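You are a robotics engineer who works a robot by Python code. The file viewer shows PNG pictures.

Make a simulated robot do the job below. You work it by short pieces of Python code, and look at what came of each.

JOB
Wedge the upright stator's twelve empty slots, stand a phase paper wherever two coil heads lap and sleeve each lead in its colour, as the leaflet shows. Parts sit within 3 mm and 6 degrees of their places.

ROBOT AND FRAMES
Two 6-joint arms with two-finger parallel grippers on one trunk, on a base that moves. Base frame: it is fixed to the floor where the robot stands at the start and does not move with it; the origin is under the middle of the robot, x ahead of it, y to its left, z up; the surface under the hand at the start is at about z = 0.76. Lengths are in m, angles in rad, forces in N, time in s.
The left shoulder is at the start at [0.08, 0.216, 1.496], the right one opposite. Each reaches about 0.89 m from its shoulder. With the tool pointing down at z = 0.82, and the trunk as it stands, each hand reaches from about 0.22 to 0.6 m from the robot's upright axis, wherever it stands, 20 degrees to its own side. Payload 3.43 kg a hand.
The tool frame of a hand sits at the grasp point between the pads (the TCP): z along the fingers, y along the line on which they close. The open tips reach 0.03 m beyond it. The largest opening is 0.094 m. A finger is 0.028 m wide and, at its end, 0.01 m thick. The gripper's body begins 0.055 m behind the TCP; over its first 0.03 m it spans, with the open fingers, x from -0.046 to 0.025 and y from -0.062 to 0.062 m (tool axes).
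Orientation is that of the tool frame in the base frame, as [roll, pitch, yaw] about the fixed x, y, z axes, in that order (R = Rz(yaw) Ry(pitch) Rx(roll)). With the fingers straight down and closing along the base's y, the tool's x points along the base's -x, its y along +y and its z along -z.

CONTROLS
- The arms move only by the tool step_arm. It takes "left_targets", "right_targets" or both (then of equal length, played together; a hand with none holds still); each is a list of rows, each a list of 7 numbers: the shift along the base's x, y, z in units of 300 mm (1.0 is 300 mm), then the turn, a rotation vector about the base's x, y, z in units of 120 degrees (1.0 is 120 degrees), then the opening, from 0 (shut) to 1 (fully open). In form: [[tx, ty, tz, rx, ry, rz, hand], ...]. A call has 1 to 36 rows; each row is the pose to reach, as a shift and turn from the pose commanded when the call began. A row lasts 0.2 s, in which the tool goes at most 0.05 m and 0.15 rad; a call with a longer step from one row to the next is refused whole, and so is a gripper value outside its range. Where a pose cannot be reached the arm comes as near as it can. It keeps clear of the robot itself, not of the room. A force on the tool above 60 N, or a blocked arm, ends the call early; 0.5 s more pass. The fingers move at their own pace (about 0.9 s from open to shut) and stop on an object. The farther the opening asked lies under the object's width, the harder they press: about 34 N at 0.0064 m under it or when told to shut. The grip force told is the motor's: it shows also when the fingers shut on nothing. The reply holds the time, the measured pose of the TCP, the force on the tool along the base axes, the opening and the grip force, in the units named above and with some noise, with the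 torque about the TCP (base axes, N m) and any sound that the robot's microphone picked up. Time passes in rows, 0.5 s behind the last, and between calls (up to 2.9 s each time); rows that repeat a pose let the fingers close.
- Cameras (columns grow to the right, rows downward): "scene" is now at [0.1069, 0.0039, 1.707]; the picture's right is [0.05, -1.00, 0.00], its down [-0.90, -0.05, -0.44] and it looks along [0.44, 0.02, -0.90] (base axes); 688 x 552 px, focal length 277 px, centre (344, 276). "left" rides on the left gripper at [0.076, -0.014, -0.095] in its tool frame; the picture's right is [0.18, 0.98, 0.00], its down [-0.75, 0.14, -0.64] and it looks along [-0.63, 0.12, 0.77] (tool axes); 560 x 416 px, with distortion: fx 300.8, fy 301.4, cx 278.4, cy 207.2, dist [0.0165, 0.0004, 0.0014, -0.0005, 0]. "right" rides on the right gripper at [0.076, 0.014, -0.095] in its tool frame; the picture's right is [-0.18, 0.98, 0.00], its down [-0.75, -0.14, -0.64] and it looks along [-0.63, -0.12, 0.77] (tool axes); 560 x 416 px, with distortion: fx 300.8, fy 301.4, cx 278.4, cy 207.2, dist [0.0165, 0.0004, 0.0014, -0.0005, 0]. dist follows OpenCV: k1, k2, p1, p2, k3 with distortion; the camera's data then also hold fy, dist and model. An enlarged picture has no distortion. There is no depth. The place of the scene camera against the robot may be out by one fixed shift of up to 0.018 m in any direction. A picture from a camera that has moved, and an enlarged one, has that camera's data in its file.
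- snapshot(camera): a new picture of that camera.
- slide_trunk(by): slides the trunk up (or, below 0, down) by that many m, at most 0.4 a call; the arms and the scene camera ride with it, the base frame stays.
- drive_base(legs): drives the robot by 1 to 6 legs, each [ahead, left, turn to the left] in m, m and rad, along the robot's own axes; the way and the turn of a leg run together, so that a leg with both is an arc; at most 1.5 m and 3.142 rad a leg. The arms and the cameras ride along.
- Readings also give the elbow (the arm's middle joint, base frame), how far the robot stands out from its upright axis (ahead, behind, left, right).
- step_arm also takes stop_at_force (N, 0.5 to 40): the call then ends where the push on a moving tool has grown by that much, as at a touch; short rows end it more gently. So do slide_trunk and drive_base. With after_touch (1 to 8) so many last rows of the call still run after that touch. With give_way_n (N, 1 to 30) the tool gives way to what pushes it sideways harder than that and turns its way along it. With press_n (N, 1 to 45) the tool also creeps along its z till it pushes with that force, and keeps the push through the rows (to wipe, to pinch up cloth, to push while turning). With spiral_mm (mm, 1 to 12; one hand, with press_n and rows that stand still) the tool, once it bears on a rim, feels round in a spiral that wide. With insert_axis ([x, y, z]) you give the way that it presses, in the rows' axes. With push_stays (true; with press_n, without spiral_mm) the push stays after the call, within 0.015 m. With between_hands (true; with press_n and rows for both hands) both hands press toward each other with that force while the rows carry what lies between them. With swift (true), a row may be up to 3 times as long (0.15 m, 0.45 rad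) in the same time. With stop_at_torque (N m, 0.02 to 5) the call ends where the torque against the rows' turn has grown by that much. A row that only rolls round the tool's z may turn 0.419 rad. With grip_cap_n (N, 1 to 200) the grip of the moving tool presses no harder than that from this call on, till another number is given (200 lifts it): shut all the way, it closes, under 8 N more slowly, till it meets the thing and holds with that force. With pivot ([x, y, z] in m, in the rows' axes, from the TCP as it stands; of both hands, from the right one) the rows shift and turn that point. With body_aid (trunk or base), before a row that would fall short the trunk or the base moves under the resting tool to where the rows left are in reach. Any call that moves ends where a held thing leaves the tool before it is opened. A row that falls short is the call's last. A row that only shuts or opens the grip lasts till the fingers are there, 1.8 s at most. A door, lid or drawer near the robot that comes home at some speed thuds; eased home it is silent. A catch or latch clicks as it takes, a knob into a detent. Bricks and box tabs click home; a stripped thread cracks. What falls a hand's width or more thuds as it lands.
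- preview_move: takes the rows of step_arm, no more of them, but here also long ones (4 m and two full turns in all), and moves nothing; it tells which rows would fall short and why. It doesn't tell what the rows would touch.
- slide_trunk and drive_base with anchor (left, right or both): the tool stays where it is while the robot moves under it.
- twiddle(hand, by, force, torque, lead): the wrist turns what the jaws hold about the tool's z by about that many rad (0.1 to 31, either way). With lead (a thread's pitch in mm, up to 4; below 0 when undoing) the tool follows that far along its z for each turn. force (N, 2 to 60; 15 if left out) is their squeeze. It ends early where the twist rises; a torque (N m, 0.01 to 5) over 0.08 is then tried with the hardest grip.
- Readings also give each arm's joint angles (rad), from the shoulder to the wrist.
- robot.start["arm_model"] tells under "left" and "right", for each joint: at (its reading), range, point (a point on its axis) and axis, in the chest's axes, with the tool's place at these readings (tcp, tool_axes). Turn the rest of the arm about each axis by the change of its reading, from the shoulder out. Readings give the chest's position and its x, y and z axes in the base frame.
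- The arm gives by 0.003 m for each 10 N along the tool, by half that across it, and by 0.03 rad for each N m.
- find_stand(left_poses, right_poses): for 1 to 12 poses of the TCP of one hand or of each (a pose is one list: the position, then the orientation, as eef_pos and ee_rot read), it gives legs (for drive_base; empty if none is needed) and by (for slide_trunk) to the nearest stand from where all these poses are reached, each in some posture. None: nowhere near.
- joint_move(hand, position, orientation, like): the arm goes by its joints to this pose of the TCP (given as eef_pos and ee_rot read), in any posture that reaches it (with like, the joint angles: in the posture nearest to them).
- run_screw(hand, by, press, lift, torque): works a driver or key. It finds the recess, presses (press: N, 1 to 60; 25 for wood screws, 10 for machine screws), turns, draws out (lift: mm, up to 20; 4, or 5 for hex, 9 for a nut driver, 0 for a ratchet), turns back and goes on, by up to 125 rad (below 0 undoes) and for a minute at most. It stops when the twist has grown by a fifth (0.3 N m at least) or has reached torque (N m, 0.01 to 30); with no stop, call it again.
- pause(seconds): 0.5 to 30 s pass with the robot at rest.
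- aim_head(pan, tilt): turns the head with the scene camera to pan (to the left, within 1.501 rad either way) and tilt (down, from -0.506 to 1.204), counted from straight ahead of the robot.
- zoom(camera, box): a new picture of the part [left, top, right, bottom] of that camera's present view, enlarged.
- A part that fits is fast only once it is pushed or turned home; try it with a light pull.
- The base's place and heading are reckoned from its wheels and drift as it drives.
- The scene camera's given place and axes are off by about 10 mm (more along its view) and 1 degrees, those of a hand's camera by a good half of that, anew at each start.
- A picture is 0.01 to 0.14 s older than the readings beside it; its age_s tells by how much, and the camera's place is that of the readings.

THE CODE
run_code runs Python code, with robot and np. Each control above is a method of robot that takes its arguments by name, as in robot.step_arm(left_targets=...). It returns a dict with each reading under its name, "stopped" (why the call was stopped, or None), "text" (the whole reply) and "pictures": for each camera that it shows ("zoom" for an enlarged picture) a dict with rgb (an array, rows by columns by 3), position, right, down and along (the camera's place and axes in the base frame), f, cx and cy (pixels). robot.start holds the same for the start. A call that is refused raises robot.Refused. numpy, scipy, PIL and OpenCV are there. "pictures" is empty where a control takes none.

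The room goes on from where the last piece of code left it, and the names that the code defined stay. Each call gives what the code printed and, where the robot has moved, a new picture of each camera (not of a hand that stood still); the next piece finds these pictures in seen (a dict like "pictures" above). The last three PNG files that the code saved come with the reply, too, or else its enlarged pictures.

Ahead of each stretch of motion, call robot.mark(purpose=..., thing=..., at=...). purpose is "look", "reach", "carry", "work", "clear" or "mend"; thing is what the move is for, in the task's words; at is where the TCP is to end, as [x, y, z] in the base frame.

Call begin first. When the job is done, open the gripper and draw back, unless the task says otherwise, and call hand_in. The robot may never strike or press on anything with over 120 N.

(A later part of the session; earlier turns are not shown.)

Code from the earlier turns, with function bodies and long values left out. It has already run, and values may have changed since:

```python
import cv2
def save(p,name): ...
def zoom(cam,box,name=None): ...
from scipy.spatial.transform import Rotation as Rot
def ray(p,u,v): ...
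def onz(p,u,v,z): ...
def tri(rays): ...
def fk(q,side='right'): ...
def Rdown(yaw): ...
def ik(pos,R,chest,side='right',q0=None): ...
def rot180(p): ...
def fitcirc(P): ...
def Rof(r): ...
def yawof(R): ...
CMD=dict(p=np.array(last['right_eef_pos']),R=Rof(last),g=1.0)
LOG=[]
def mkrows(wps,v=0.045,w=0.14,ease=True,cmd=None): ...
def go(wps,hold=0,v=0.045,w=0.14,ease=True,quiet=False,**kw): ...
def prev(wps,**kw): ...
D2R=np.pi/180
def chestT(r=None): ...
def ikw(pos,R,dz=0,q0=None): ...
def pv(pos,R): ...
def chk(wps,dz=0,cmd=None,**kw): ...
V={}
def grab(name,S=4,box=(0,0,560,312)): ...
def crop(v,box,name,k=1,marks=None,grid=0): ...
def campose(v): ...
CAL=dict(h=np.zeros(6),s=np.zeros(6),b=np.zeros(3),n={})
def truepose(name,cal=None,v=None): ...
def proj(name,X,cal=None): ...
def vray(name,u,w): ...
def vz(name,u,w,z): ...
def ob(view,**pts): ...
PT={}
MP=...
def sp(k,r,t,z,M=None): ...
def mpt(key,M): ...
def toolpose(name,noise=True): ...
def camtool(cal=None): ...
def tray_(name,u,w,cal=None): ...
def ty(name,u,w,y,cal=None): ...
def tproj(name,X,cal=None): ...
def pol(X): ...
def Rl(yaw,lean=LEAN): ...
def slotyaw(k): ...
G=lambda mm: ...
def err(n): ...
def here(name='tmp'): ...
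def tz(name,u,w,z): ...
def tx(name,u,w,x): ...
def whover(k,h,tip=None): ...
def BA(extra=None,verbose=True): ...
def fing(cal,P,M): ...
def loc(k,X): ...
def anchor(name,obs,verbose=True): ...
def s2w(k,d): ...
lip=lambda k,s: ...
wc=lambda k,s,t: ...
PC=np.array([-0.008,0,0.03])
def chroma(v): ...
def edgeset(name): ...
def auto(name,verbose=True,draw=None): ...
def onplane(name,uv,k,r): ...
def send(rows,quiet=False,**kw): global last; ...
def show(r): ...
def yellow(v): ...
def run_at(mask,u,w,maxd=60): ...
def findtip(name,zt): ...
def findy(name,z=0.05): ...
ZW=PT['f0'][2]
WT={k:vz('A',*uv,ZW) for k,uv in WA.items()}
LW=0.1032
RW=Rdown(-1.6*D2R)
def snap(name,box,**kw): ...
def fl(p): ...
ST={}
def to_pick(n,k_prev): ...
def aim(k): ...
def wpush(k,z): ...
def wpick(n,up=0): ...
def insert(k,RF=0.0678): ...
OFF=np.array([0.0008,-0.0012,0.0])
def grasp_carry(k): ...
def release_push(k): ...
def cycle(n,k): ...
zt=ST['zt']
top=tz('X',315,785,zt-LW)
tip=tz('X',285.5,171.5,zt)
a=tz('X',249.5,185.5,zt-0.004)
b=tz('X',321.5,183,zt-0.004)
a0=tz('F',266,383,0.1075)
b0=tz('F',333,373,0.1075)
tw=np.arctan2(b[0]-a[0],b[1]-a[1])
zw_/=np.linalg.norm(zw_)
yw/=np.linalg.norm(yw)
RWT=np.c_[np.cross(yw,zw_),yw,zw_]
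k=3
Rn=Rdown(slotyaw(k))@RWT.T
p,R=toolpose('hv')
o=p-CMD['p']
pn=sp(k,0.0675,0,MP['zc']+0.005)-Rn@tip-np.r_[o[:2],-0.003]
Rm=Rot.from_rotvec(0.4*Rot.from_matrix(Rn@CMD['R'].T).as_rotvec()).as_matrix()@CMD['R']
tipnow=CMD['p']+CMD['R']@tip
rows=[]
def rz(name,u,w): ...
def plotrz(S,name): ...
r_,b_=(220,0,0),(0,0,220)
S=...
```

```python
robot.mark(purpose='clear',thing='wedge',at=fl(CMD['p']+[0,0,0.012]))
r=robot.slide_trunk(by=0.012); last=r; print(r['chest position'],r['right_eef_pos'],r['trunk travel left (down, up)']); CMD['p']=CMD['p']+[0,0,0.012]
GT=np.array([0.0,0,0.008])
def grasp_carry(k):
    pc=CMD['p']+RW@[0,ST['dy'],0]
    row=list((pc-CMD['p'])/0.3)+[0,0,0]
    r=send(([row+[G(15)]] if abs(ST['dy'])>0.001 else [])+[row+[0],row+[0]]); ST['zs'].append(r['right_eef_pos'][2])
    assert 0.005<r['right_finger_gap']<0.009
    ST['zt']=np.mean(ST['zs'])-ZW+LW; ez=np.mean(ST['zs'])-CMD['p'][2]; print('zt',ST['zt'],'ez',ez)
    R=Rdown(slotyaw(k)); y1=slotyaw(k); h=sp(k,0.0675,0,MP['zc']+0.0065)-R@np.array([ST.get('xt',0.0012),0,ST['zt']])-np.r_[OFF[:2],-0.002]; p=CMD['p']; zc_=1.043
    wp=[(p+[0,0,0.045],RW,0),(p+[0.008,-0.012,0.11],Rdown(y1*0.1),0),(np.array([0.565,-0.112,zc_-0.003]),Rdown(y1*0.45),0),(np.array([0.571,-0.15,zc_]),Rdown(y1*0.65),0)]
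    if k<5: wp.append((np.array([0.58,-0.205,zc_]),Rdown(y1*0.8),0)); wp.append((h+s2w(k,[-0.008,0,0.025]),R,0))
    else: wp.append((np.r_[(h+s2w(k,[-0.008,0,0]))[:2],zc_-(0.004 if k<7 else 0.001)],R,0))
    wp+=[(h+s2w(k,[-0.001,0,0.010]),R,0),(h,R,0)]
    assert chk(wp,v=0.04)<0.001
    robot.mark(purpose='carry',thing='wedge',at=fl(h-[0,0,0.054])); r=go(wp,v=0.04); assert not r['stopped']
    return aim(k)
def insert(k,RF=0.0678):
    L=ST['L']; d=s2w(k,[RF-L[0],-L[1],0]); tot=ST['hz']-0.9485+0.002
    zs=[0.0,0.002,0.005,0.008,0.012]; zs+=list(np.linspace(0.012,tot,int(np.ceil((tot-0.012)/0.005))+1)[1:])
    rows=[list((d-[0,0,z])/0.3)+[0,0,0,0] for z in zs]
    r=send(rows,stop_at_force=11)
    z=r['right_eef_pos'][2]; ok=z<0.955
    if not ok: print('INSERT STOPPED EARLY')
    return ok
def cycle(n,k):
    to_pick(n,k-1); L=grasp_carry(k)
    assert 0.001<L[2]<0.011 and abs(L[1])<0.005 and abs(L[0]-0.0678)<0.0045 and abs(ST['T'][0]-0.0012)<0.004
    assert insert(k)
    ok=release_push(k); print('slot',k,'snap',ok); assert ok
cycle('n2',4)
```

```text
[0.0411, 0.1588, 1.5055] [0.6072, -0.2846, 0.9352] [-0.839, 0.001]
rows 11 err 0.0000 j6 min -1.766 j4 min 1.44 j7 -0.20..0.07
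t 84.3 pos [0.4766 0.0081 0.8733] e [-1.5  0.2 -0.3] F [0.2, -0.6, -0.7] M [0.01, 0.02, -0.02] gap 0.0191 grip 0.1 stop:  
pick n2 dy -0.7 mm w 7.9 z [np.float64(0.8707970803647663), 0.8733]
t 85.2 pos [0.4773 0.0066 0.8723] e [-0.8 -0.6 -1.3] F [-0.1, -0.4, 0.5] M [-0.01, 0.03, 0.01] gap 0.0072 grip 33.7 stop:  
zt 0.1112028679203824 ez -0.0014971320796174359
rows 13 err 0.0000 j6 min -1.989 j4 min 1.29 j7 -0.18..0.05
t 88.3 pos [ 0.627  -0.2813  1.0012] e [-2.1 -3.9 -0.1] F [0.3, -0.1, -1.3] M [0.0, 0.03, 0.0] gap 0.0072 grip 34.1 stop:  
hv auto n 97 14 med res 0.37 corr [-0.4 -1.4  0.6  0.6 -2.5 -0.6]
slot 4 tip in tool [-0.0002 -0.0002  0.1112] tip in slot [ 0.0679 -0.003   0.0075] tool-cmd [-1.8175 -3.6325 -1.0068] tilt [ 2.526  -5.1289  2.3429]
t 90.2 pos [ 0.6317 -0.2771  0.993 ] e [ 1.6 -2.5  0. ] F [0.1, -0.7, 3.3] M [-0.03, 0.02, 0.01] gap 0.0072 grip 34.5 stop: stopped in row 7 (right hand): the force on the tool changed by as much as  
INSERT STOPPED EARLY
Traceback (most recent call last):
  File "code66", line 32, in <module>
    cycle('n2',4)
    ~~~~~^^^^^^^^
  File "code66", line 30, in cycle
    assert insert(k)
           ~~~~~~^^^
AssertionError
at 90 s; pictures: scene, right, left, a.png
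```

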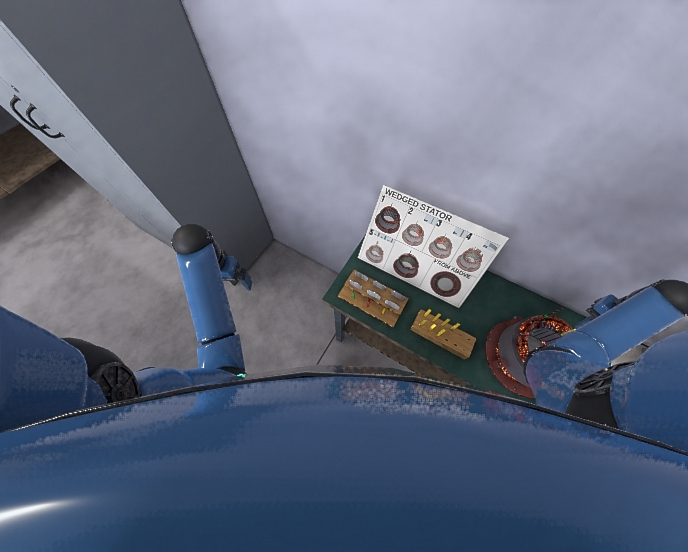

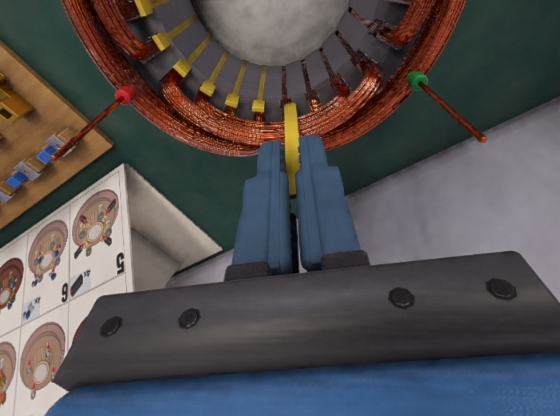

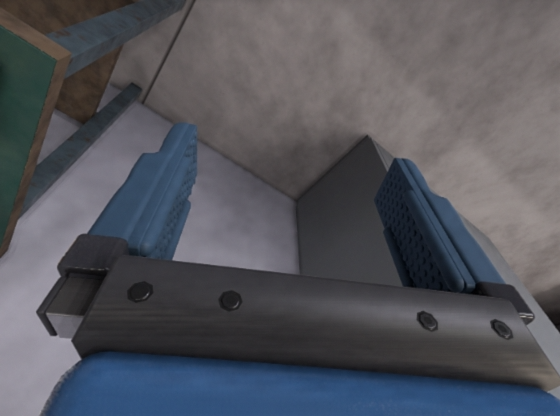

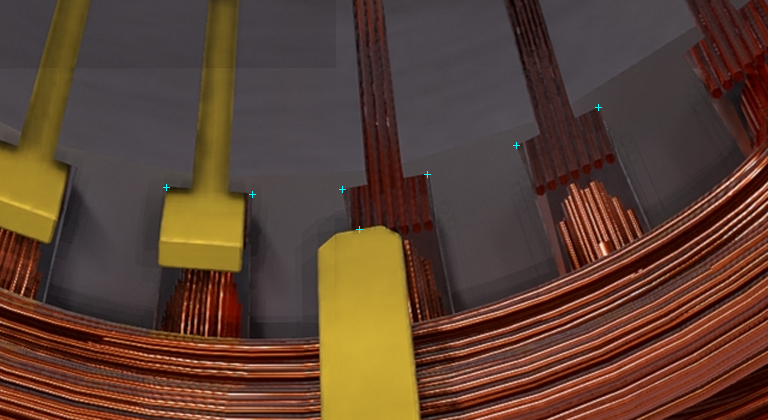

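```python
print(LOG[-2][0]['p'],LOG[-1][0]['p'])
aim(4)
for c,r in LOG[-2:]: print(r['clock'],r['chest position'],r['chest axes'],np.round((np.array(r['right_eef_pos'])-c['p'])*1000,1),r['right_joint angles'],ikw(c['p'],c['R'])[0])
```

```text
[ 0.6291 -0.2774  1.0013] [ 0.6301 -0.2746  0.993 ]
hv auto n 92 13 med res 0.41 corr [-0.2 -0.8  0.4  0.1  0.2 -0.8]
slot 4 tip in tool [-0.0001 -0.0003  0.1112] tip in slot [ 0.0699  0.0029 -0.0003] tool-cmd [ 1.7999 -2.2004 -0.5427] tilt [ 5.4181 -2.2907  3.406 ]
88.3 [0.0412, 0.159, 1.5063] [[0.8924, 0.4512, -0.0001], [-0.4512, 0.8924, -0.0004], [-0.0001, 0.0004, 1.0]] [-2.1 -3.9 -0.1] [1.065, 0.431, 0.0, 1.295, 0.002, -1.724, -0.18] [ 1.0561  0.4289  0.      1.3014 -0.0001 -1.7305 -0.1696]
90.2 [0.0413, 0.1587, 1.5062] [[0.8924, 0.4512, 0.0], [-0.4512, 0.8924, -0.0002], [-0.0001, 0.0002, 1.0]] [ 1.6 -2.5  0. ] [1.052, 0.436, 0.0, 1.262, 0.002, -1.7, -0.168] [ 1.0503  0.4261  0.      1.2799 -0.0001 -1.7062 -0.1637]
at 90 s; pictures: a.png
```

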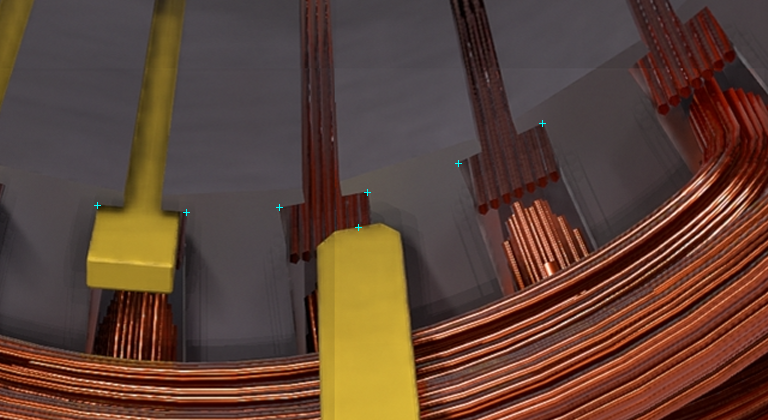

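```python
k=4; L=ST['L']; d=s2w(k,[0.0678-L[0],-L[1],0])
robot.mark(purpose='mend',thing='wedge',at=fl(CMD['p']+d+[0,0,0.004]))
send([list((d*f+[0,0,z])/0.3)+[0,0,0,0] for f,z in [(0,0.005),(0.7,0.008),(1,0.008),(1,0.005),(1,0.003)]])
aim(4)
```

```text
t 91.4 pos [ 0.6289 -0.2783  0.9943] e [ 1.9 -2.  -1.7] F [0.5, -0.7, 0.0] M [0.0, -0.01, 0.0] gap 0.0072 grip 34.1 stop:  
hv auto n 96 14 med res 0.11 corr [-0.5 -0.9  0.2  0.7 -1.4  0.9]
slot 4 tip in tool [-0.     -0.0002  0.1112] tip in slot [0.068  0.0003 0.0016] tool-cmd [ 1.7803 -1.8958 -1.6022] tilt [ 3.8199 -5.1257  3.2495]
at 91 s; pictures: scene, right, a.png
```

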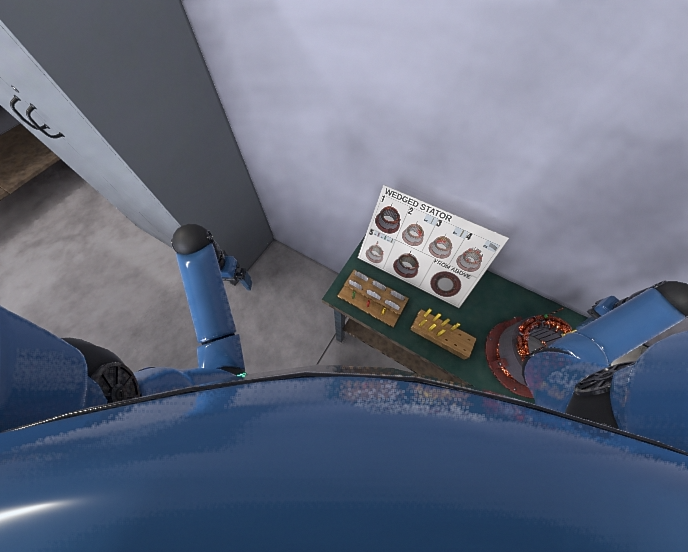

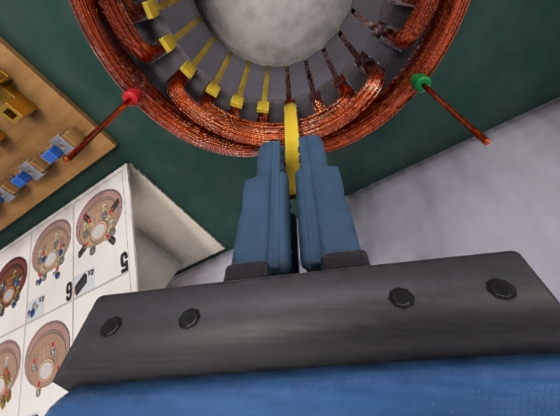

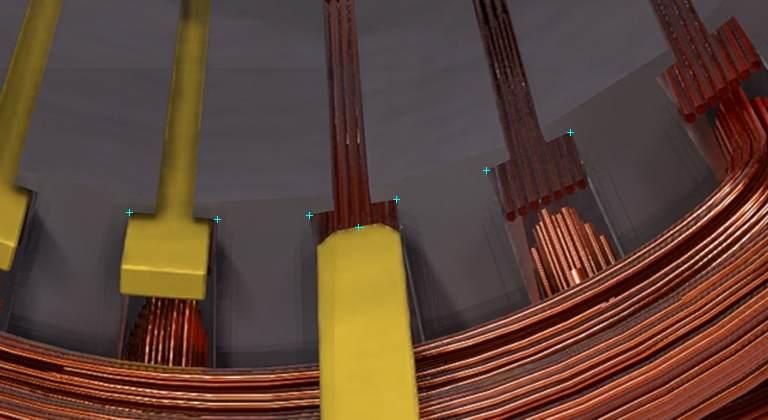

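```python
robot.mark(purpose='carry',thing='wedge',at=fl(CMD['p']-[0,0,0.047]))
assert insert(4)
print(release_push(4))
```

```text
t 94.4 pos [ 0.6277 -0.2786  0.9489] e [ 0.9 -2.1  0.8] F [-0.1, 1.4, 2.3] M [0.0, -0.05, 0.01] gap 0.0072 grip 34.0 stop:  
off [ 1.5643 -1.389 ]
t 96.5 pos [ 0.6145 -0.2709  0.9839] e [ 1.6 -1.2 -0.1] F [-0.7, 0.0, 0.3] M [-0.02, 0.03, -0.01] gap 0.0 grip 25.9 stop:  
t 100.1 pos [ 0.6125 -0.2723  0.9235] e [-0.4 -2.6  0. ] F [-0.5, -0.8, 2.5] M [-0.04, -0.05, -0.02] gap 0.0 grip 25.9 stop: stopped in row 15 (right hand): the force on the tool changed by as much as heard: snap
True
at 100 s; pictures: scene, right, b.png
```

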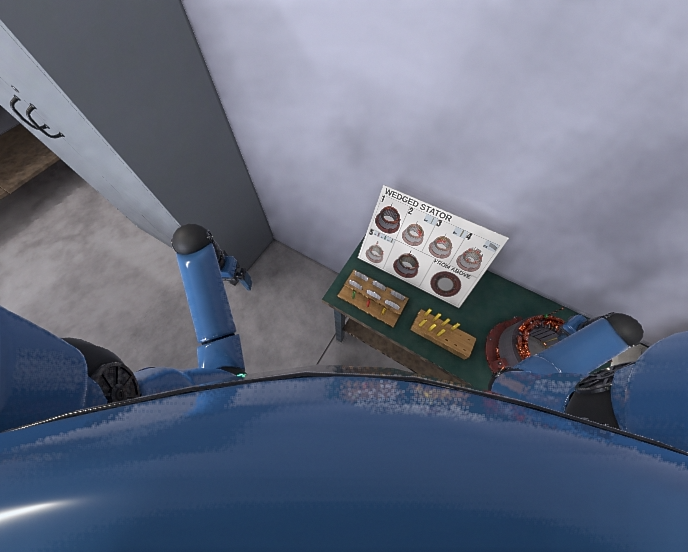

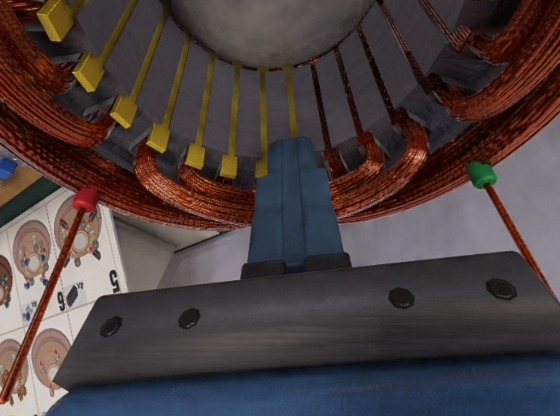

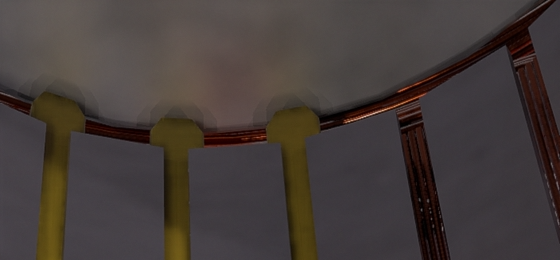

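```python
OFF=np.array([0.0012,-0.002,0.0]); OFFB=np.array([0.0005,-0.0014,-0.0012]); ST['xt']=0.0008
def slowtail(rows,dzs):
    e=np.array(rows[-1]); out=list(rows); z=0
    for d in dzs:
        z+=d; x=e.copy(); x[2]-=z/0.3; out.append(list(x))
    return out
def grasp_carry(k):
    pc=CMD['p']+RW@[0,ST['dy'],0]
    row=list((pc-CMD['p'])/0.3)+[0,0,0]
    r=send(([row+[G(15)]] if abs(ST['dy'])>0.001 else [])+[row+[0],row+[0]]); ST['zs'].append(r['right_eef_pos'][2])
    assert 0.005<r['right_finger_gap']<0.009
    ST['zt']=np.mean(ST['zs'])-ZW+LW; ez=np.mean(ST['zs'])-CMD['p'][2]; print('zt',ST['zt'],'ez',ez)
    R=Rdown(slotyaw(k)); y1=slotyaw(k); h=sp(k,0.0677,0,MP['zc']+0.005)-R@np.array([ST.get('xt',0.0012),0,ST['zt']])-np.r_[OFF[:2],-0.001]; p=CMD['p']; zc_=1.043
    wp=[(p+[0,0,0.045],RW,0),(p+[0.008,-0.012,0.11],Rdown(y1*0.12),0),(np.array([0.565,-0.112,zc_-0.003]),Rdown(y1*0.5),0),(np.array([0.571,-0.15,zc_]),Rdown(y1*0.75),0)]
    wp.append((np.r_[(h+s2w(k,[-0.007,0,0]))[:2],zc_-(0.003 if k<7 else 0.001)],R,0))
    wp+=[(h+[0,0,0.022],R,0)]
    assert chk(wp,v=0.04)<0.001
    robot.mark(purpose='carry',thing='wedge',at=fl(h-[0,0,0.05])); r=send(slowtail(mkrows(wp,v=0.04),[0.007,0.006,0.004,0.003,0.002])); assert not r['stopped']
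    L=aim(k); p,_=toolpose('hv'); e=(OFF-(p-CMD['p']))*0.4; a=slotyaw(k)
    ST['L']=L+[e[0]*np.cos(a)+e[1]*np.sin(a),-e[0]*np.sin(a)+e[1]*np.cos(a),0]
    return L
cycle('f2',5)
```

```text
rows 10 err 0.0000 j6 min -1.761 j4 min 1.40 j7 -0.31..0.04
t 102.6 pos [0.5224 0.0049 0.8701] e [ 4.  -2.2 -3.2] F [0.5, 0.5, 0.2] M [-0.03, -0.01, 0.01] gap 0.0199 grip 0.1 stop:  
pick f2 dy -0.7 mm w 8.4 z [np.float64(0.870554298817439), 0.8701]
t 103.8 pos [0.5209 0.0055 0.8694] e [ 2.5 -0.8 -3.9] F [-0.1, 0.6, -0.5] M [0.01, 0.02, 0.01] gap 0.0071 grip 33.7 stop:  
zt 0.10908860740460662 ez -0.003311392595393481
rows 12 err 0.0000 j6 min -1.996 j4 min 1.38 j7 -0.40..0.04
t 107.7 pos [ 0.6337 -0.2622  0.996 ] e [ 0.1 -2.9 -0.7] F [0.2, -1.0, -0.7] M [0.04, 0.02, 0.0] gap 0.0071 grip 33.7 stop:  
hv auto n 95 12 med res 0.28 corr [-0.7 -0.1 -0.1  1.5 -1.2  0.2]
slot 5 tip in tool [ 0.004  -0.0001  0.1091] tip in slot [ 0.0637 -0.0011  0.0054] tool-cmd [ 0.2129 -3.2662 -0.5538] tilt [ 3.6612 -0.5996  0.1535]
t 111.0 pos [ 0.6368 -0.2619  0.9525] e [-0.6 -2.5  0. ] F [-3.2, 0.1, 0.1] M [-0.07, -0.06, 0.03] gap 0.0071 grip 34.2 stop: stopped in row 13 (right hand): the force on the tool changed by as much as 
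off [-0.084  -2.3375]
t 113.1 pos [ 0.6197 -0.2578  0.9911] e [ 2.5 -1.2  0.6] F [-1.0, -0.3, 0.1] M [0.0, -0.02, 0.02] gap 0.0 grip 26.0 stop:  
t 117.1 pos [ 0.618  -0.2585  0.9236] e [ 0.8 -1.9  0. ] F [-1.9, 0.5, 5.2] M [-0.01, -0.03, 0.0] gap 0.0 grip 25.4 stop: stopped in row 17 (right hand): the force on the tool changed by as much as heard: snap
slot 5 snap True
at 117 s; pictures: scene, right, a.png, b.png
```

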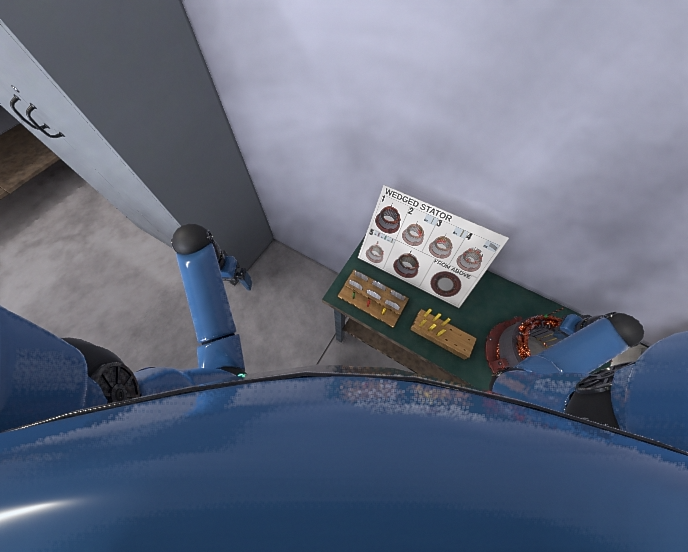

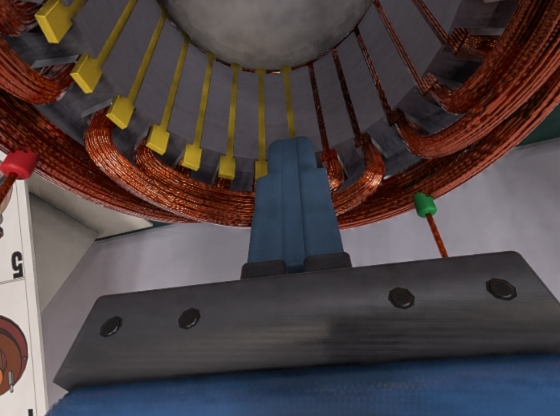

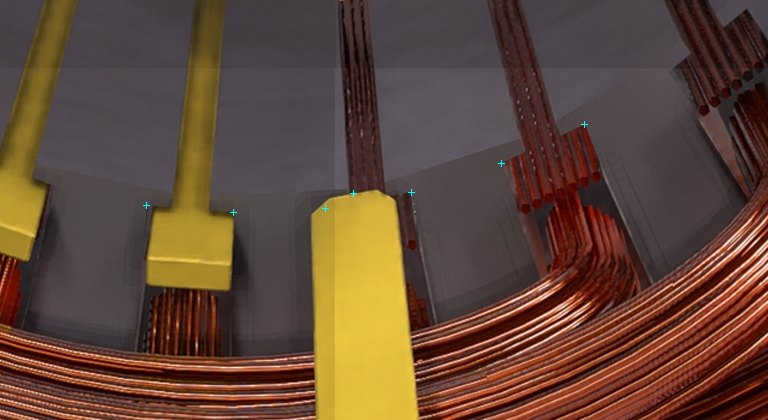

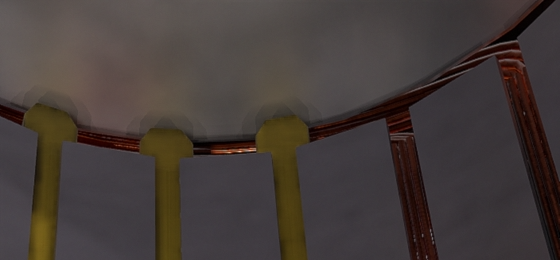

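```python
def wpick(n,up=0): return WT[n]+[0,0,up]-RW@GT-(np.array([0.003,-0.0016,-0.002]) if n[0]=='f' else np.array([-0.0007,-0.001,-0.0012]))
def to_pick(n,k_prev):
    y0=slotyaw(k_prev); p=CMD['p']; g=G(20); t=wpick(n)
    wp=[(p+[0,0,0.042],Rl(y0,12*D2R),G(4))]
    if k_prev<7: wp.append((np.array([0.58,-0.2,0.977]),Rl(y0*0.7,4*D2R),G(14)))
    wp+=[(np.array([0.56,-0.13,0.975]),Rdown(y0*0.5),g)]
    wp.append((t+[0.004,-0.035,0.062],Rdown(y0*0.08-1.6*D2R),g))
    wp+=[(t+[0,0,0.033],RW,g),(t,RW,g)]
    assert chk(wp)<0.001
    robot.mark(purpose='reach',thing='wedge',at=fl(t)); r=go(wp)
    assert not r['stopped']
    v=snap('pk',[244,90,337,159]); dy,w=findy('pk',0.055); p,_=toolpose('pk')
    ST.update(n=n,dy=dy,zs=[p[2],r['right_eef_pos'][2]]); print('pick',n,'dy %.1f mm w %.1f'%(dy*1000,w*1000),'z',ST['zs'])
    assert abs(dy)<0.004 and 0.007<w<0.009
cycle('n3',6)
```

```text
rows 11 err 0.0000 j6 min -1.790 j4 min 1.40 j7 -0.46..0.16
t 119.8 pos [0.4816 0.0386 0.871 ] e [ 1.5 -1.1 -2.3] F [-0.1, 0.4, 0.8] M [0.02, 0.06, 0.02] gap 0.0202 grip 0.1 stop:  
pick n3 dy -0.8 mm w 8.3 z [np.float64(0.8714489531727685), 0.871]
t 120.7 pos [0.482  0.039  0.8708] e [ 2.   0.1 -2.5] F [-0.3, 0.2, -0.5] M [-0.02, 0.0, 0.04] gap 0.007 grip 34.4 stop:  
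zt 0.11015349218971653 ez -0.002246507810283349
rows 13 err 0.0000 j6 min -1.992 j4 min 1.42 j7 -0.63..0.16
t 124.6 pos [ 0.6361 -0.2439  0.9952] e [ 2.1 -2.4 -2.6] F [0.4, -0.1, 0.4] M [-0.02, 0.02, -0.01] gap 0.007 grip 33.9 stop:  
hv auto n 94 12 med res 0.37 corr [-0.3 -0.4 -1.2  1.4 -0.3  0.1]
slot 6 tip in tool [ 0.0027 -0.0003  0.1102] tip in slot [0.066  0.0001 0.0029] tool-cmd [ 1.0617 -2.1821 -3.0886] tilt [ 5.4292 -2.8199 -0.3446]
t 127.7 pos [ 0.6364 -0.2425  0.9484] e [ 0.7 -1.  -1.2] F [0.8, -0.3, 2.1] M [-0.07, -0.11, 0.04] gap 0.007 grip 33.7 stop:  
off [ 0.7068 -1.8397]
t 129.9 pos [ 0.6214 -0.2448  0.9853] e [ 4.1 -1.5 -1.2] F [-0.4, 0.2, 0.3] M [-0.04, -0.03, -0.04] gap 0.0 grip 26.0 stop:  
t 133.1 pos [ 0.6196 -0.2464  0.9367] e [ 2.3 -3.1  0. ] F [0.0, 1.6, 2.6] M [0.07, 0.0, 0.03] gap 0.0 grip 25.9 stop: stopped in row 14 (right hand): the force on the tool changed by as much as 
slot 6 snap False
Traceback (most recent call last):
  File "code71", line 16, in <module>
    cycle('n3',6)
    ~~~~~^^^^^^^^
  File "code66", line 31, in cycle
    ok=release_push(k); print('slot',k,'snap',ok); assert ok
                                                          ^^
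AssertionError
at 133 s; pictures: scene, right, a.png, b.png
```

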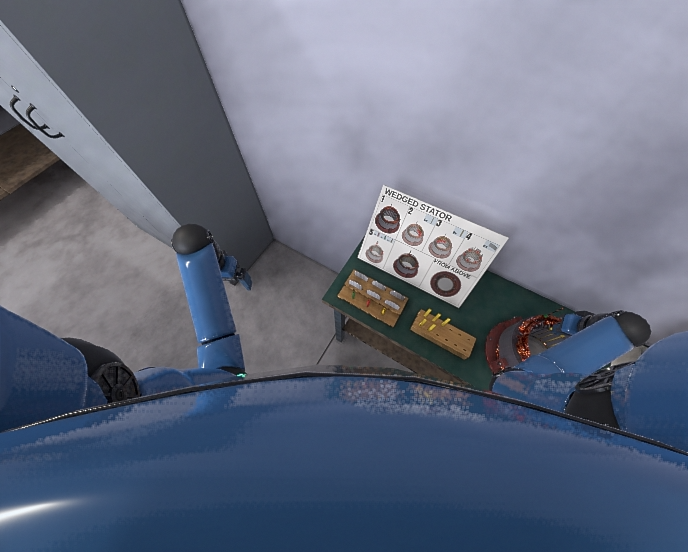

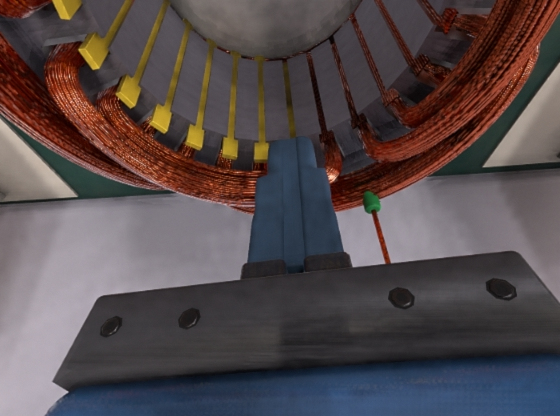

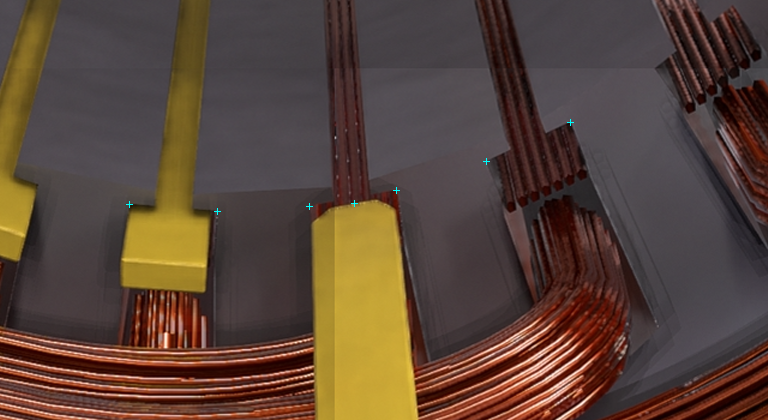

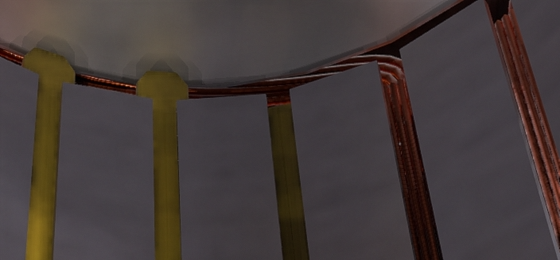

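```python
v=grab('X',S=5,box=(190,20,400,190)); CAL['n'].pop('X',None); auto('X'); p,R=toolpose('X'); print('PC',loc(6,p+R@PC),'edge',loc(6,p+R@[-0.014,0,0.033]))
gt=np.array([0.6495,-0.2058,0.987]); print('green tip in tool',R.T@(PT['gtip']-p),PT['gtip'],PT['rtip'],PT['ytip'])
for n in 'MN':
    p,R=toolpose(n); print(n,loc(0,p+R@PC),loc(0,p+R@[-0.014,0,0.033]))
```

```text
X auto n 109 11 med res 0.46 corr [-1.8 -2.3 -0.2 -0.5  0.2  1.9]
PC [ 0.0671 -0.0008  0.0267] edge [ 0.0737 -0.0008  0.0254]
green tip in tool [-0.0492  0.037  -0.0387] [ 0.6511 -0.2059  0.9858] [ 0.5653 -0.3453  0.9852] [ 0.4869 -0.2015  0.9869]
M [0.067  0.0013 0.0194] [0.0736 0.0013 0.0181]
N [0.067  0.0012 0.0147] [0.0735 0.0013 0.0134]
at 133 s; pictures: 332_zoom.png, 333_zoom.png, 334_zoom.png
```

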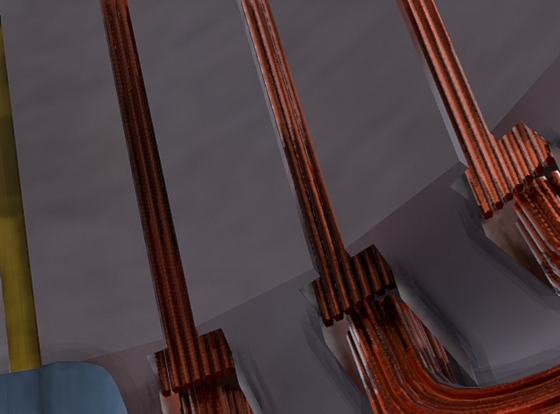

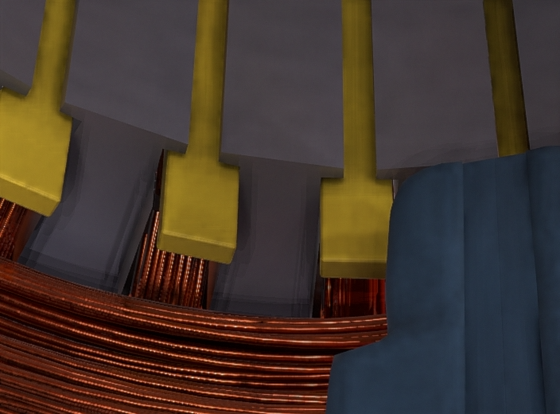

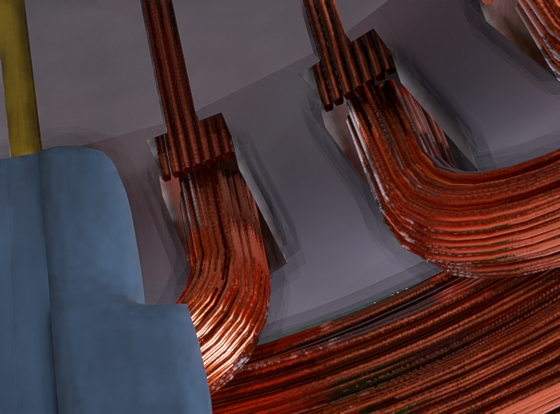

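```python
k=6; d=s2w(k,[-0.0022,0.0006,0])
robot.mark(purpose='mend',thing='wedge',at=fl(CMD['p']+d+[0,0,-0.013]))
rows=[list((d*f+[0,0,z])/0.3)+[0,0,0,0] for f,z in [(0.3,0.004),(1,0.004),(1,0.0),(1,-0.005),(1,-0.01),(1,-0.015),(1,-0.02),(1,-0.024),(1,-0.028)]]
r=send(rows,stop_at_force=17)
v=snap('ps',[225,40,345,129]); crop(v,(0,0,560,260),'b.png')
def wpush(k,z):
    R=Rl(slotyaw(k)); return sp(k,0.0648,0,z)-R@PC-ST.get('offp',OFF),R
```

```text
t 135.5 pos [ 0.6163 -0.2446  0.9229] e [ 1.2 -1.7  0. ] F [0.3, 0.4, 3.6] M [0.02, -0.07, 0.06] gap 0.0 grip 25.6 stop: stopped in row 9 (right hand): the force on the tool changed by as much as  heard: snap
at 135 s; pictures: scene, right, b.png
```

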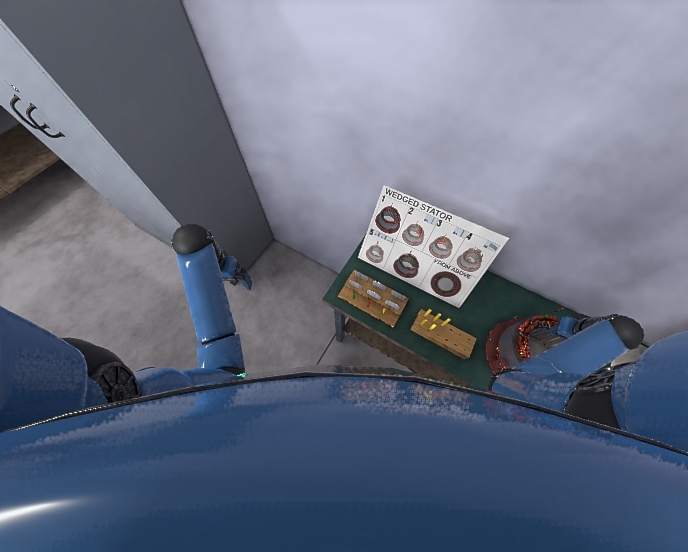

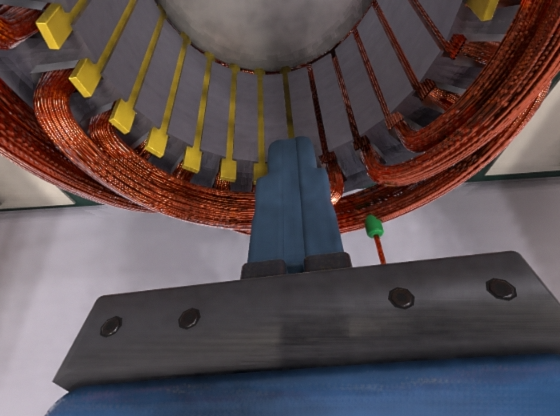

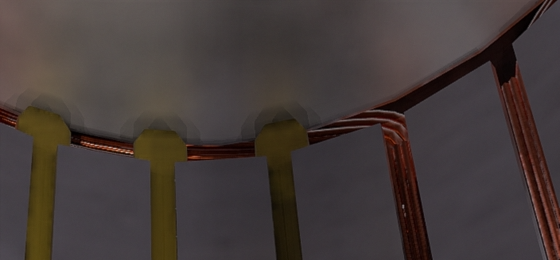

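```python
OFFXY=np.array([0.0014,-0.002,0]); ST['xt']=0.0015
def wpick(n,up=0): return WT[n]+[0,0,up]-RW@GT-(np.array([0.003,-0.0014,-0.002]) if n[0]=='f' else np.array([0.001,-0.0005,-0.0015]))
cycle('f3',7)
```

```text
rows 10 err 0.0000 j6 min -1.790 j4 min 1.41 j7 -0.72..0.14
t 137.9 pos [0.518  0.0373 0.8707] e [ 1.1 -1.8 -3.4] F [1.0, -0.6, 0.5] M [0.01, -0.01, 0.02] gap 0.0199 grip 0.0 stop:  
pick f3 dy -0.8 mm w 7.8 z [np.float64(0.8699784103595697), 0.8707]
t 138.8 pos [0.5183 0.037  0.8709] e [ 1.4 -1.3 -3.2] F [-0.1, 0.6, 0.1] M [0.02, 0.02, 0.0] gap 0.0071 grip 33.7 stop:  
zt 0.10959664458531697 ez -0.0036033554146830404
rows 12 err 0.0000 j6 min -1.990 j4 min 1.47 j7 -0.87..0.14
t 142.5 pos [ 0.6309 -0.2231  0.9929] e [ 0.4  0.7 -4.3] F [-1.7, -0.3, 0.3] M [-0.03, 0.13, 0.01] gap 0.0071 grip 33.7 stop:  
hv auto n 93 11 med res 0.46 corr [-0.3 -0.8  0.8  2.2  0.1  1. ]
slot 7 tip in tool [-0.0006 -0.0002  0.1096] tip in slot [0.0698 0.0008 0.0015] tool-cmd [ 0.9254 -1.5462 -4.5058] tilt [4.3269 1.0089 0.3197]
t 145.4 pos [ 0.6289 -0.2266  0.9479] e [ 0.1 -1.5 -3.1] F [0.1, 2.0, 3.3] M [0.12, 0.07, -0.01] gap 0.0071 grip 33.7 stop:  
off [ 0.2925 -1.7031]
t 147.5 pos [ 0.6142 -0.2335  0.9856] e [ 2.2 -2.4 -2.9] F [0.7, 0.1, 0.0] M [0.03, -0.02, 0.03] gap 0.0 grip 25.7 stop:  
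t 151.2 pos [ 0.614  -0.2347  0.9215] e [ 2.  -3.6  0. ] F [0.6, -0.9, 3.7] M [0.01, -0.07, 0.01] gap 0.0 grip 25.4 stop: stopped in row 16 (right hand): the force on the tool changed by as much as heard: snap
slot 7 snap True
at 151 s; pictures: scene, right, a.png, b.png
```

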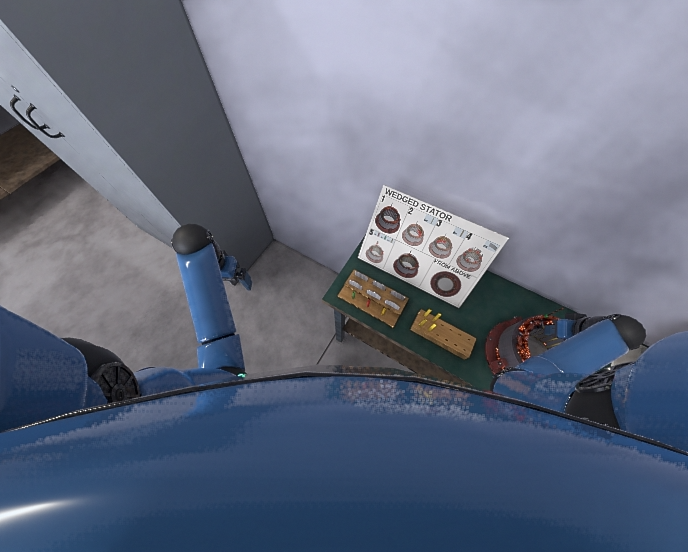

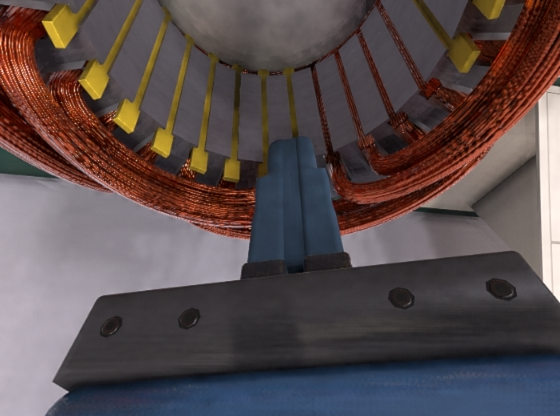

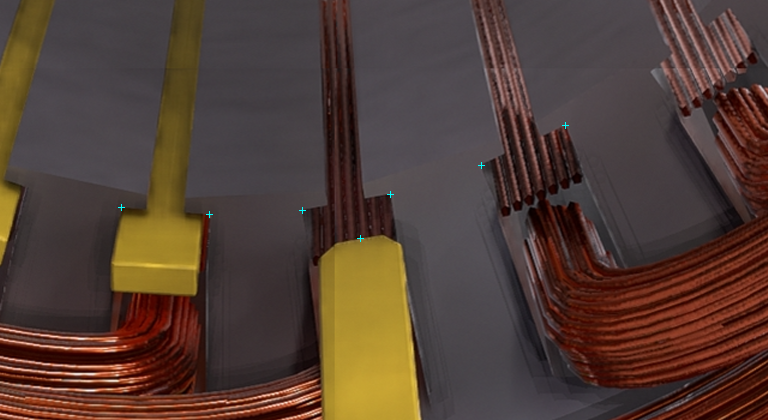

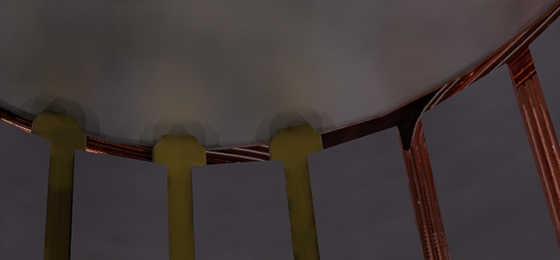

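```python
def grasp_carry(k):
    pc=CMD['p']+RW@[0,ST['dy'],0]
    row=list((pc-CMD['p'])/0.3)+[0,0,0]
    r=send(([row+[G(15)]] if abs(ST['dy'])>0.001 else [])+[row+[0],row+[0]]); ST['zs'].append(r['right_eef_pos'][2])
    assert 0.005<r['right_finger_gap']<0.009
    ST['zt']=np.mean(ST['zs'])-ZW+LW; ez=np.mean(ST['zs'])-CMD['p'][2]; print('zt',ST['zt'],'ez',ez)
    R=Rdown(slotyaw(k)); y1=slotyaw(k); h=sp(k,0.067,0,MP['zc']+0.005)-R@np.array([0.001,0,ST['zt']])-np.r_[OFF[:2],ez]; p=CMD['p']; zc_=1.044
    wp=[(p+[0,0,0.045],RW,0),(p+[0.008,-0.012,0.11],Rdown(y1*0.15),0),(np.array([0.565,-0.108,zc_-0.003]),Rdown(y1*0.6),0),(np.array([0.572 if k>9 else 0.58,-0.15,zc_]),Rdown(y1*0.8),0)]
    wp.append((np.r_[(h+s2w(k,[-0.006,0,0]))[:2],zc_-0.001],R,0))
    wp+=[(h+s2w(k,[-0.002,0,0.022]),R,0)]
    assert chk(wp,v=0.04)<0.001
    rows=slowtail(mkrows(wp,v=0.04),[0.007,0.006,0.004,0.003,0.002])
    for i,f in zip(range(-5,0),[0.4,0.8,1,1,1]): rows[i]=list(np.array(rows[i])+np.r_[s2w(k,[0.002*f,0,0])/0.3,0,0,0,0])
    robot.mark(purpose='carry',thing='wedge',at=fl(h-[0,0,0.05])); r=send(rows); assert not r['stopped']
    L=aim(k); p,_=toolpose('hv'); e=(OFF-(p-CMD['p']))*0.4; a=slotyaw(k)
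    ST['L']=L+[e[0]*np.cos(a)+e[1]*np.sin(a),-e[0]*np.sin(a)+e[1]*np.cos(a),0]
    return L
OFF=np.array([0.001,-0.002,0])
def wpick(n,up=0): return WT[n]+[0,0,up]-RW@GT-np.array([0.0018 if n[0]=='f' else 0.001,-0.001,-0.0022])
cycle('n4',8)
```

```text
rows 11 err 0.0000 j6 min -1.796 j4 min 1.41 j7 -0.98..0.28
t 153.9 pos [0.4831 0.0685 0.8744] e [ 3.9 -3.2  0.1] F [0.4, -0.3, -1.0] M [0.01, -0.03, 0.01] gap 0.0199 grip 0.0 stop:  
pick n4 dy 0.5 mm w 8.4 z [np.float64(0.8735560165625388), 0.8744]
t 154.8 pos [0.4834 0.0701 0.8745] e [ 4.2 -2.1  0.2] F [0.5, -0.5, 1.0] M [0.0, -0.09, 0.01] gap 0.0068 grip 33.7 stop:  
zt 0.11322251331963977 ez -0.00017748668036021709
rows 13 err 0.0000 j6 min -1.996 j4 min 1.55 j7 -1.11..0.28
t 158.8 pos [ 0.6216 -0.2115  0.9997] e [ 0.5 -2.8 -0.3] F [-0.7, 0.0, -0.8] M [0.01, -0.02, 0.02] gap 0.0068 grip 33.6 stop:  
hv auto n 96 11 med res 0.43 corr [ 0.1 -0.3 -0.2  3.7 -0.6  0.5]
slot 8 tip in tool [ 0.003  -0.0002  0.1132] tip in slot [ 0.0642 -0.0008  0.0042] tool-cmd [ 0.6525 -3.2127 -0.9701] tilt [ 3.1974 -0.1461  3.7094]
t 162.0 pos [ 0.6241 -0.2089  0.949 ] e [ 0.7 -2.4  1.5] F [-1.3, -0.5, 3.0] M [-0.06, 0.05, -0.03] gap 0.0068 grip 34.1 stop:  
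off [ 0.3531 -3.0167]
t 164.5 pos [ 0.6068 -0.2219  0.9814] e [ 0.9 -2.5  0. ] F [-0.3, 0.0, -0.2] M [0.03, 0.0, 0.01] gap 0.0001 grip 26.6 stop:  
t 168.1 pos [ 0.6067 -0.2217  0.923 ] e [ 0.8 -2.3  0. ] F [1.5, 0.0, 3.4] M [0.03, -0.1, 0.0] gap 0.0001 grip 26.5 stop: stopped in row 15 (right hand): the force on the tool changed by as much as heard: snap
slot 8 snap True
at 168 s; pictures: scene, right, a.png, b.png
```

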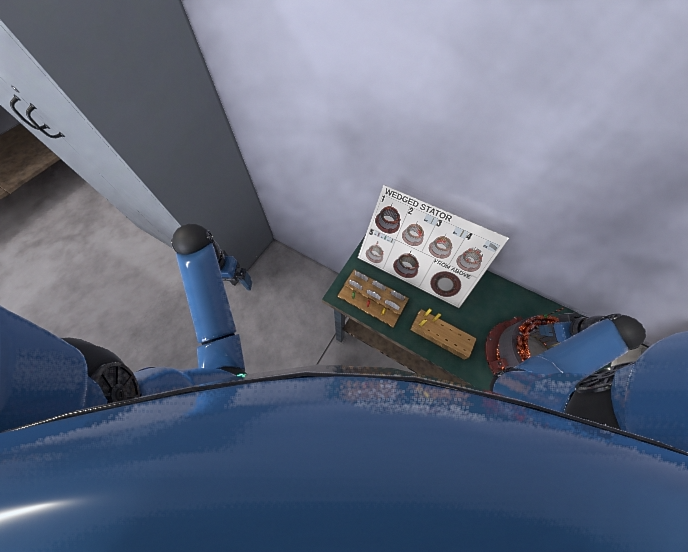

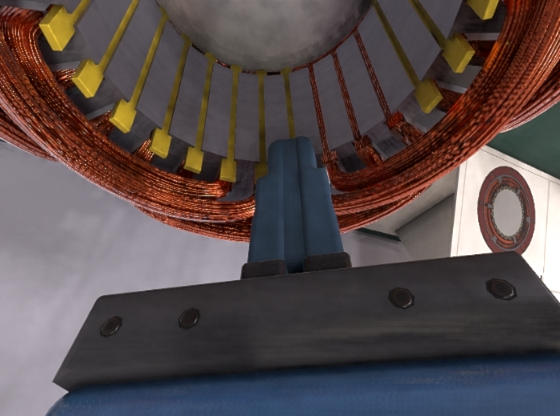

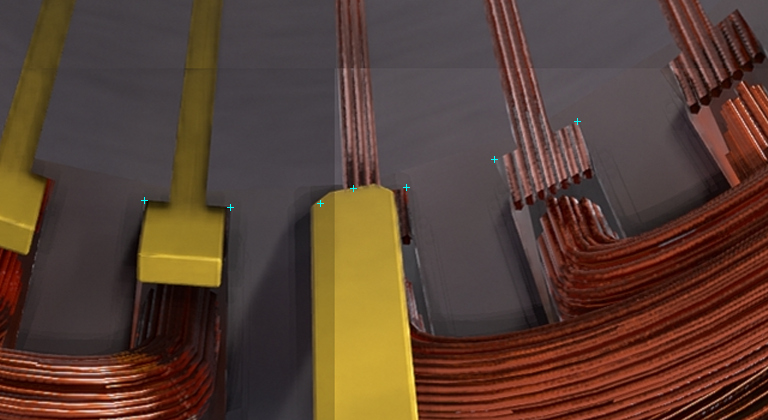

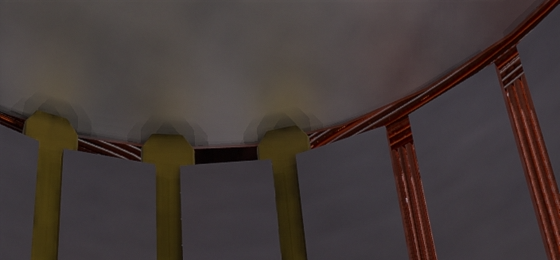

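```python
def wpick(n,up=0): return WT[n]+[0,0,up]-RW@GT-np.array([0.0025,-0.0014,-0.0012])
for k in (9,10,11):
    p,R=wpush(k,0.957); print(ikw(p,R))
cycle('f4',9)
```

```text
(array([ 1.0912,  0.2217,  0.    ,  1.5297,  0.2648, -1.7309, -1.4685]), np.float64(6.917298611659478e-12))
(array([ 1.0911,  0.2245,  0.    ,  1.5259,  0.263 , -1.7974, -1.7219]), np.float64(1.233723651392761e-11))
(array([ 1.0903,  0.2272,  0.    ,  1.5222,  0.2437, -1.8612, -1.9793]), np.float64(2.5640012301002012e-11))
rows 11 err 0.0000 j6 min -1.795 j4 min 1.42 j7 -1.24..0.25
t 170.7 pos [0.52   0.0685 0.8744] e [ 2.5 -2.6  1.1] F [0.2, -0.2, 0.0] M [0.03, 0.02, 0.0] gap 0.0198 grip 0.0 stop:  
pick f4 dy 0.2 mm w 8.1 z [np.float64(0.8730436973865694), 0.8744]
t 171.6 pos [0.5208 0.0681 0.8739] e [ 3.2 -3.2  0.6] F [-1.1, 0.4, 0.0] M [0.0, 0.0, 0.01] gap 0.0067 grip 34.3 stop:  
zt 0.11285174026098337 ez 0.00045174026098349085
rows 12 err 0.0000 j6 min -1.997 j4 min 1.61 j7 -1.36..0.25
t 175.4 pos [ 0.6105 -0.1979  0.9987] e [ 1.6 -2.1 -0.3] F [0.1, -0.5, -0.1] M [0.01, 0.0, -0.02] gap 0.0067 grip 33.9 stop:  
hv auto n 97 13 med res 0.40 corr [-0.6 -2.6 -0.4  2.4 -0.4  0.4]
slot 9 tip in tool [ 0.001  -0.0002  0.1129] tip in slot [ 0.0666 -0.0006  0.0044] tool-cmd [ 0.9319 -2.6704 -0.1438] tilt [ 1.4511 -0.8467 -3.7372]
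t 178.6 pos [ 0.6102 -0.197   0.948 ] e [ 1.1 -2.2  1.4] F [0.4, -0.3, 4.3] M [0.01, 0.06, 0.0] gap 0.0067 grip 33.7 stop:  
off [ 0.7657 -2.9722]
t 181.0 pos [ 0.598  -0.213   0.9816] e [ 1.1 -3.   0.7] F [-0.6, -0.6, 0.3] M [0.02, -0.01, 0.01] gap 0.0001 grip 26.3 stop:  
t 184.6 pos [ 0.5993 -0.2134  0.923 ] e [ 2.4 -3.4  0. ] F [1.2, -0.1, 3.4] M [0.08, -0.09, -0.01] gap 0.0001 grip 26.2 stop: stopped in row 15 (right hand): the force on the tool changed by as much as heard: snap
slot 9 snap True
at 185 s; pictures: scene, right, a.png, b.png
```

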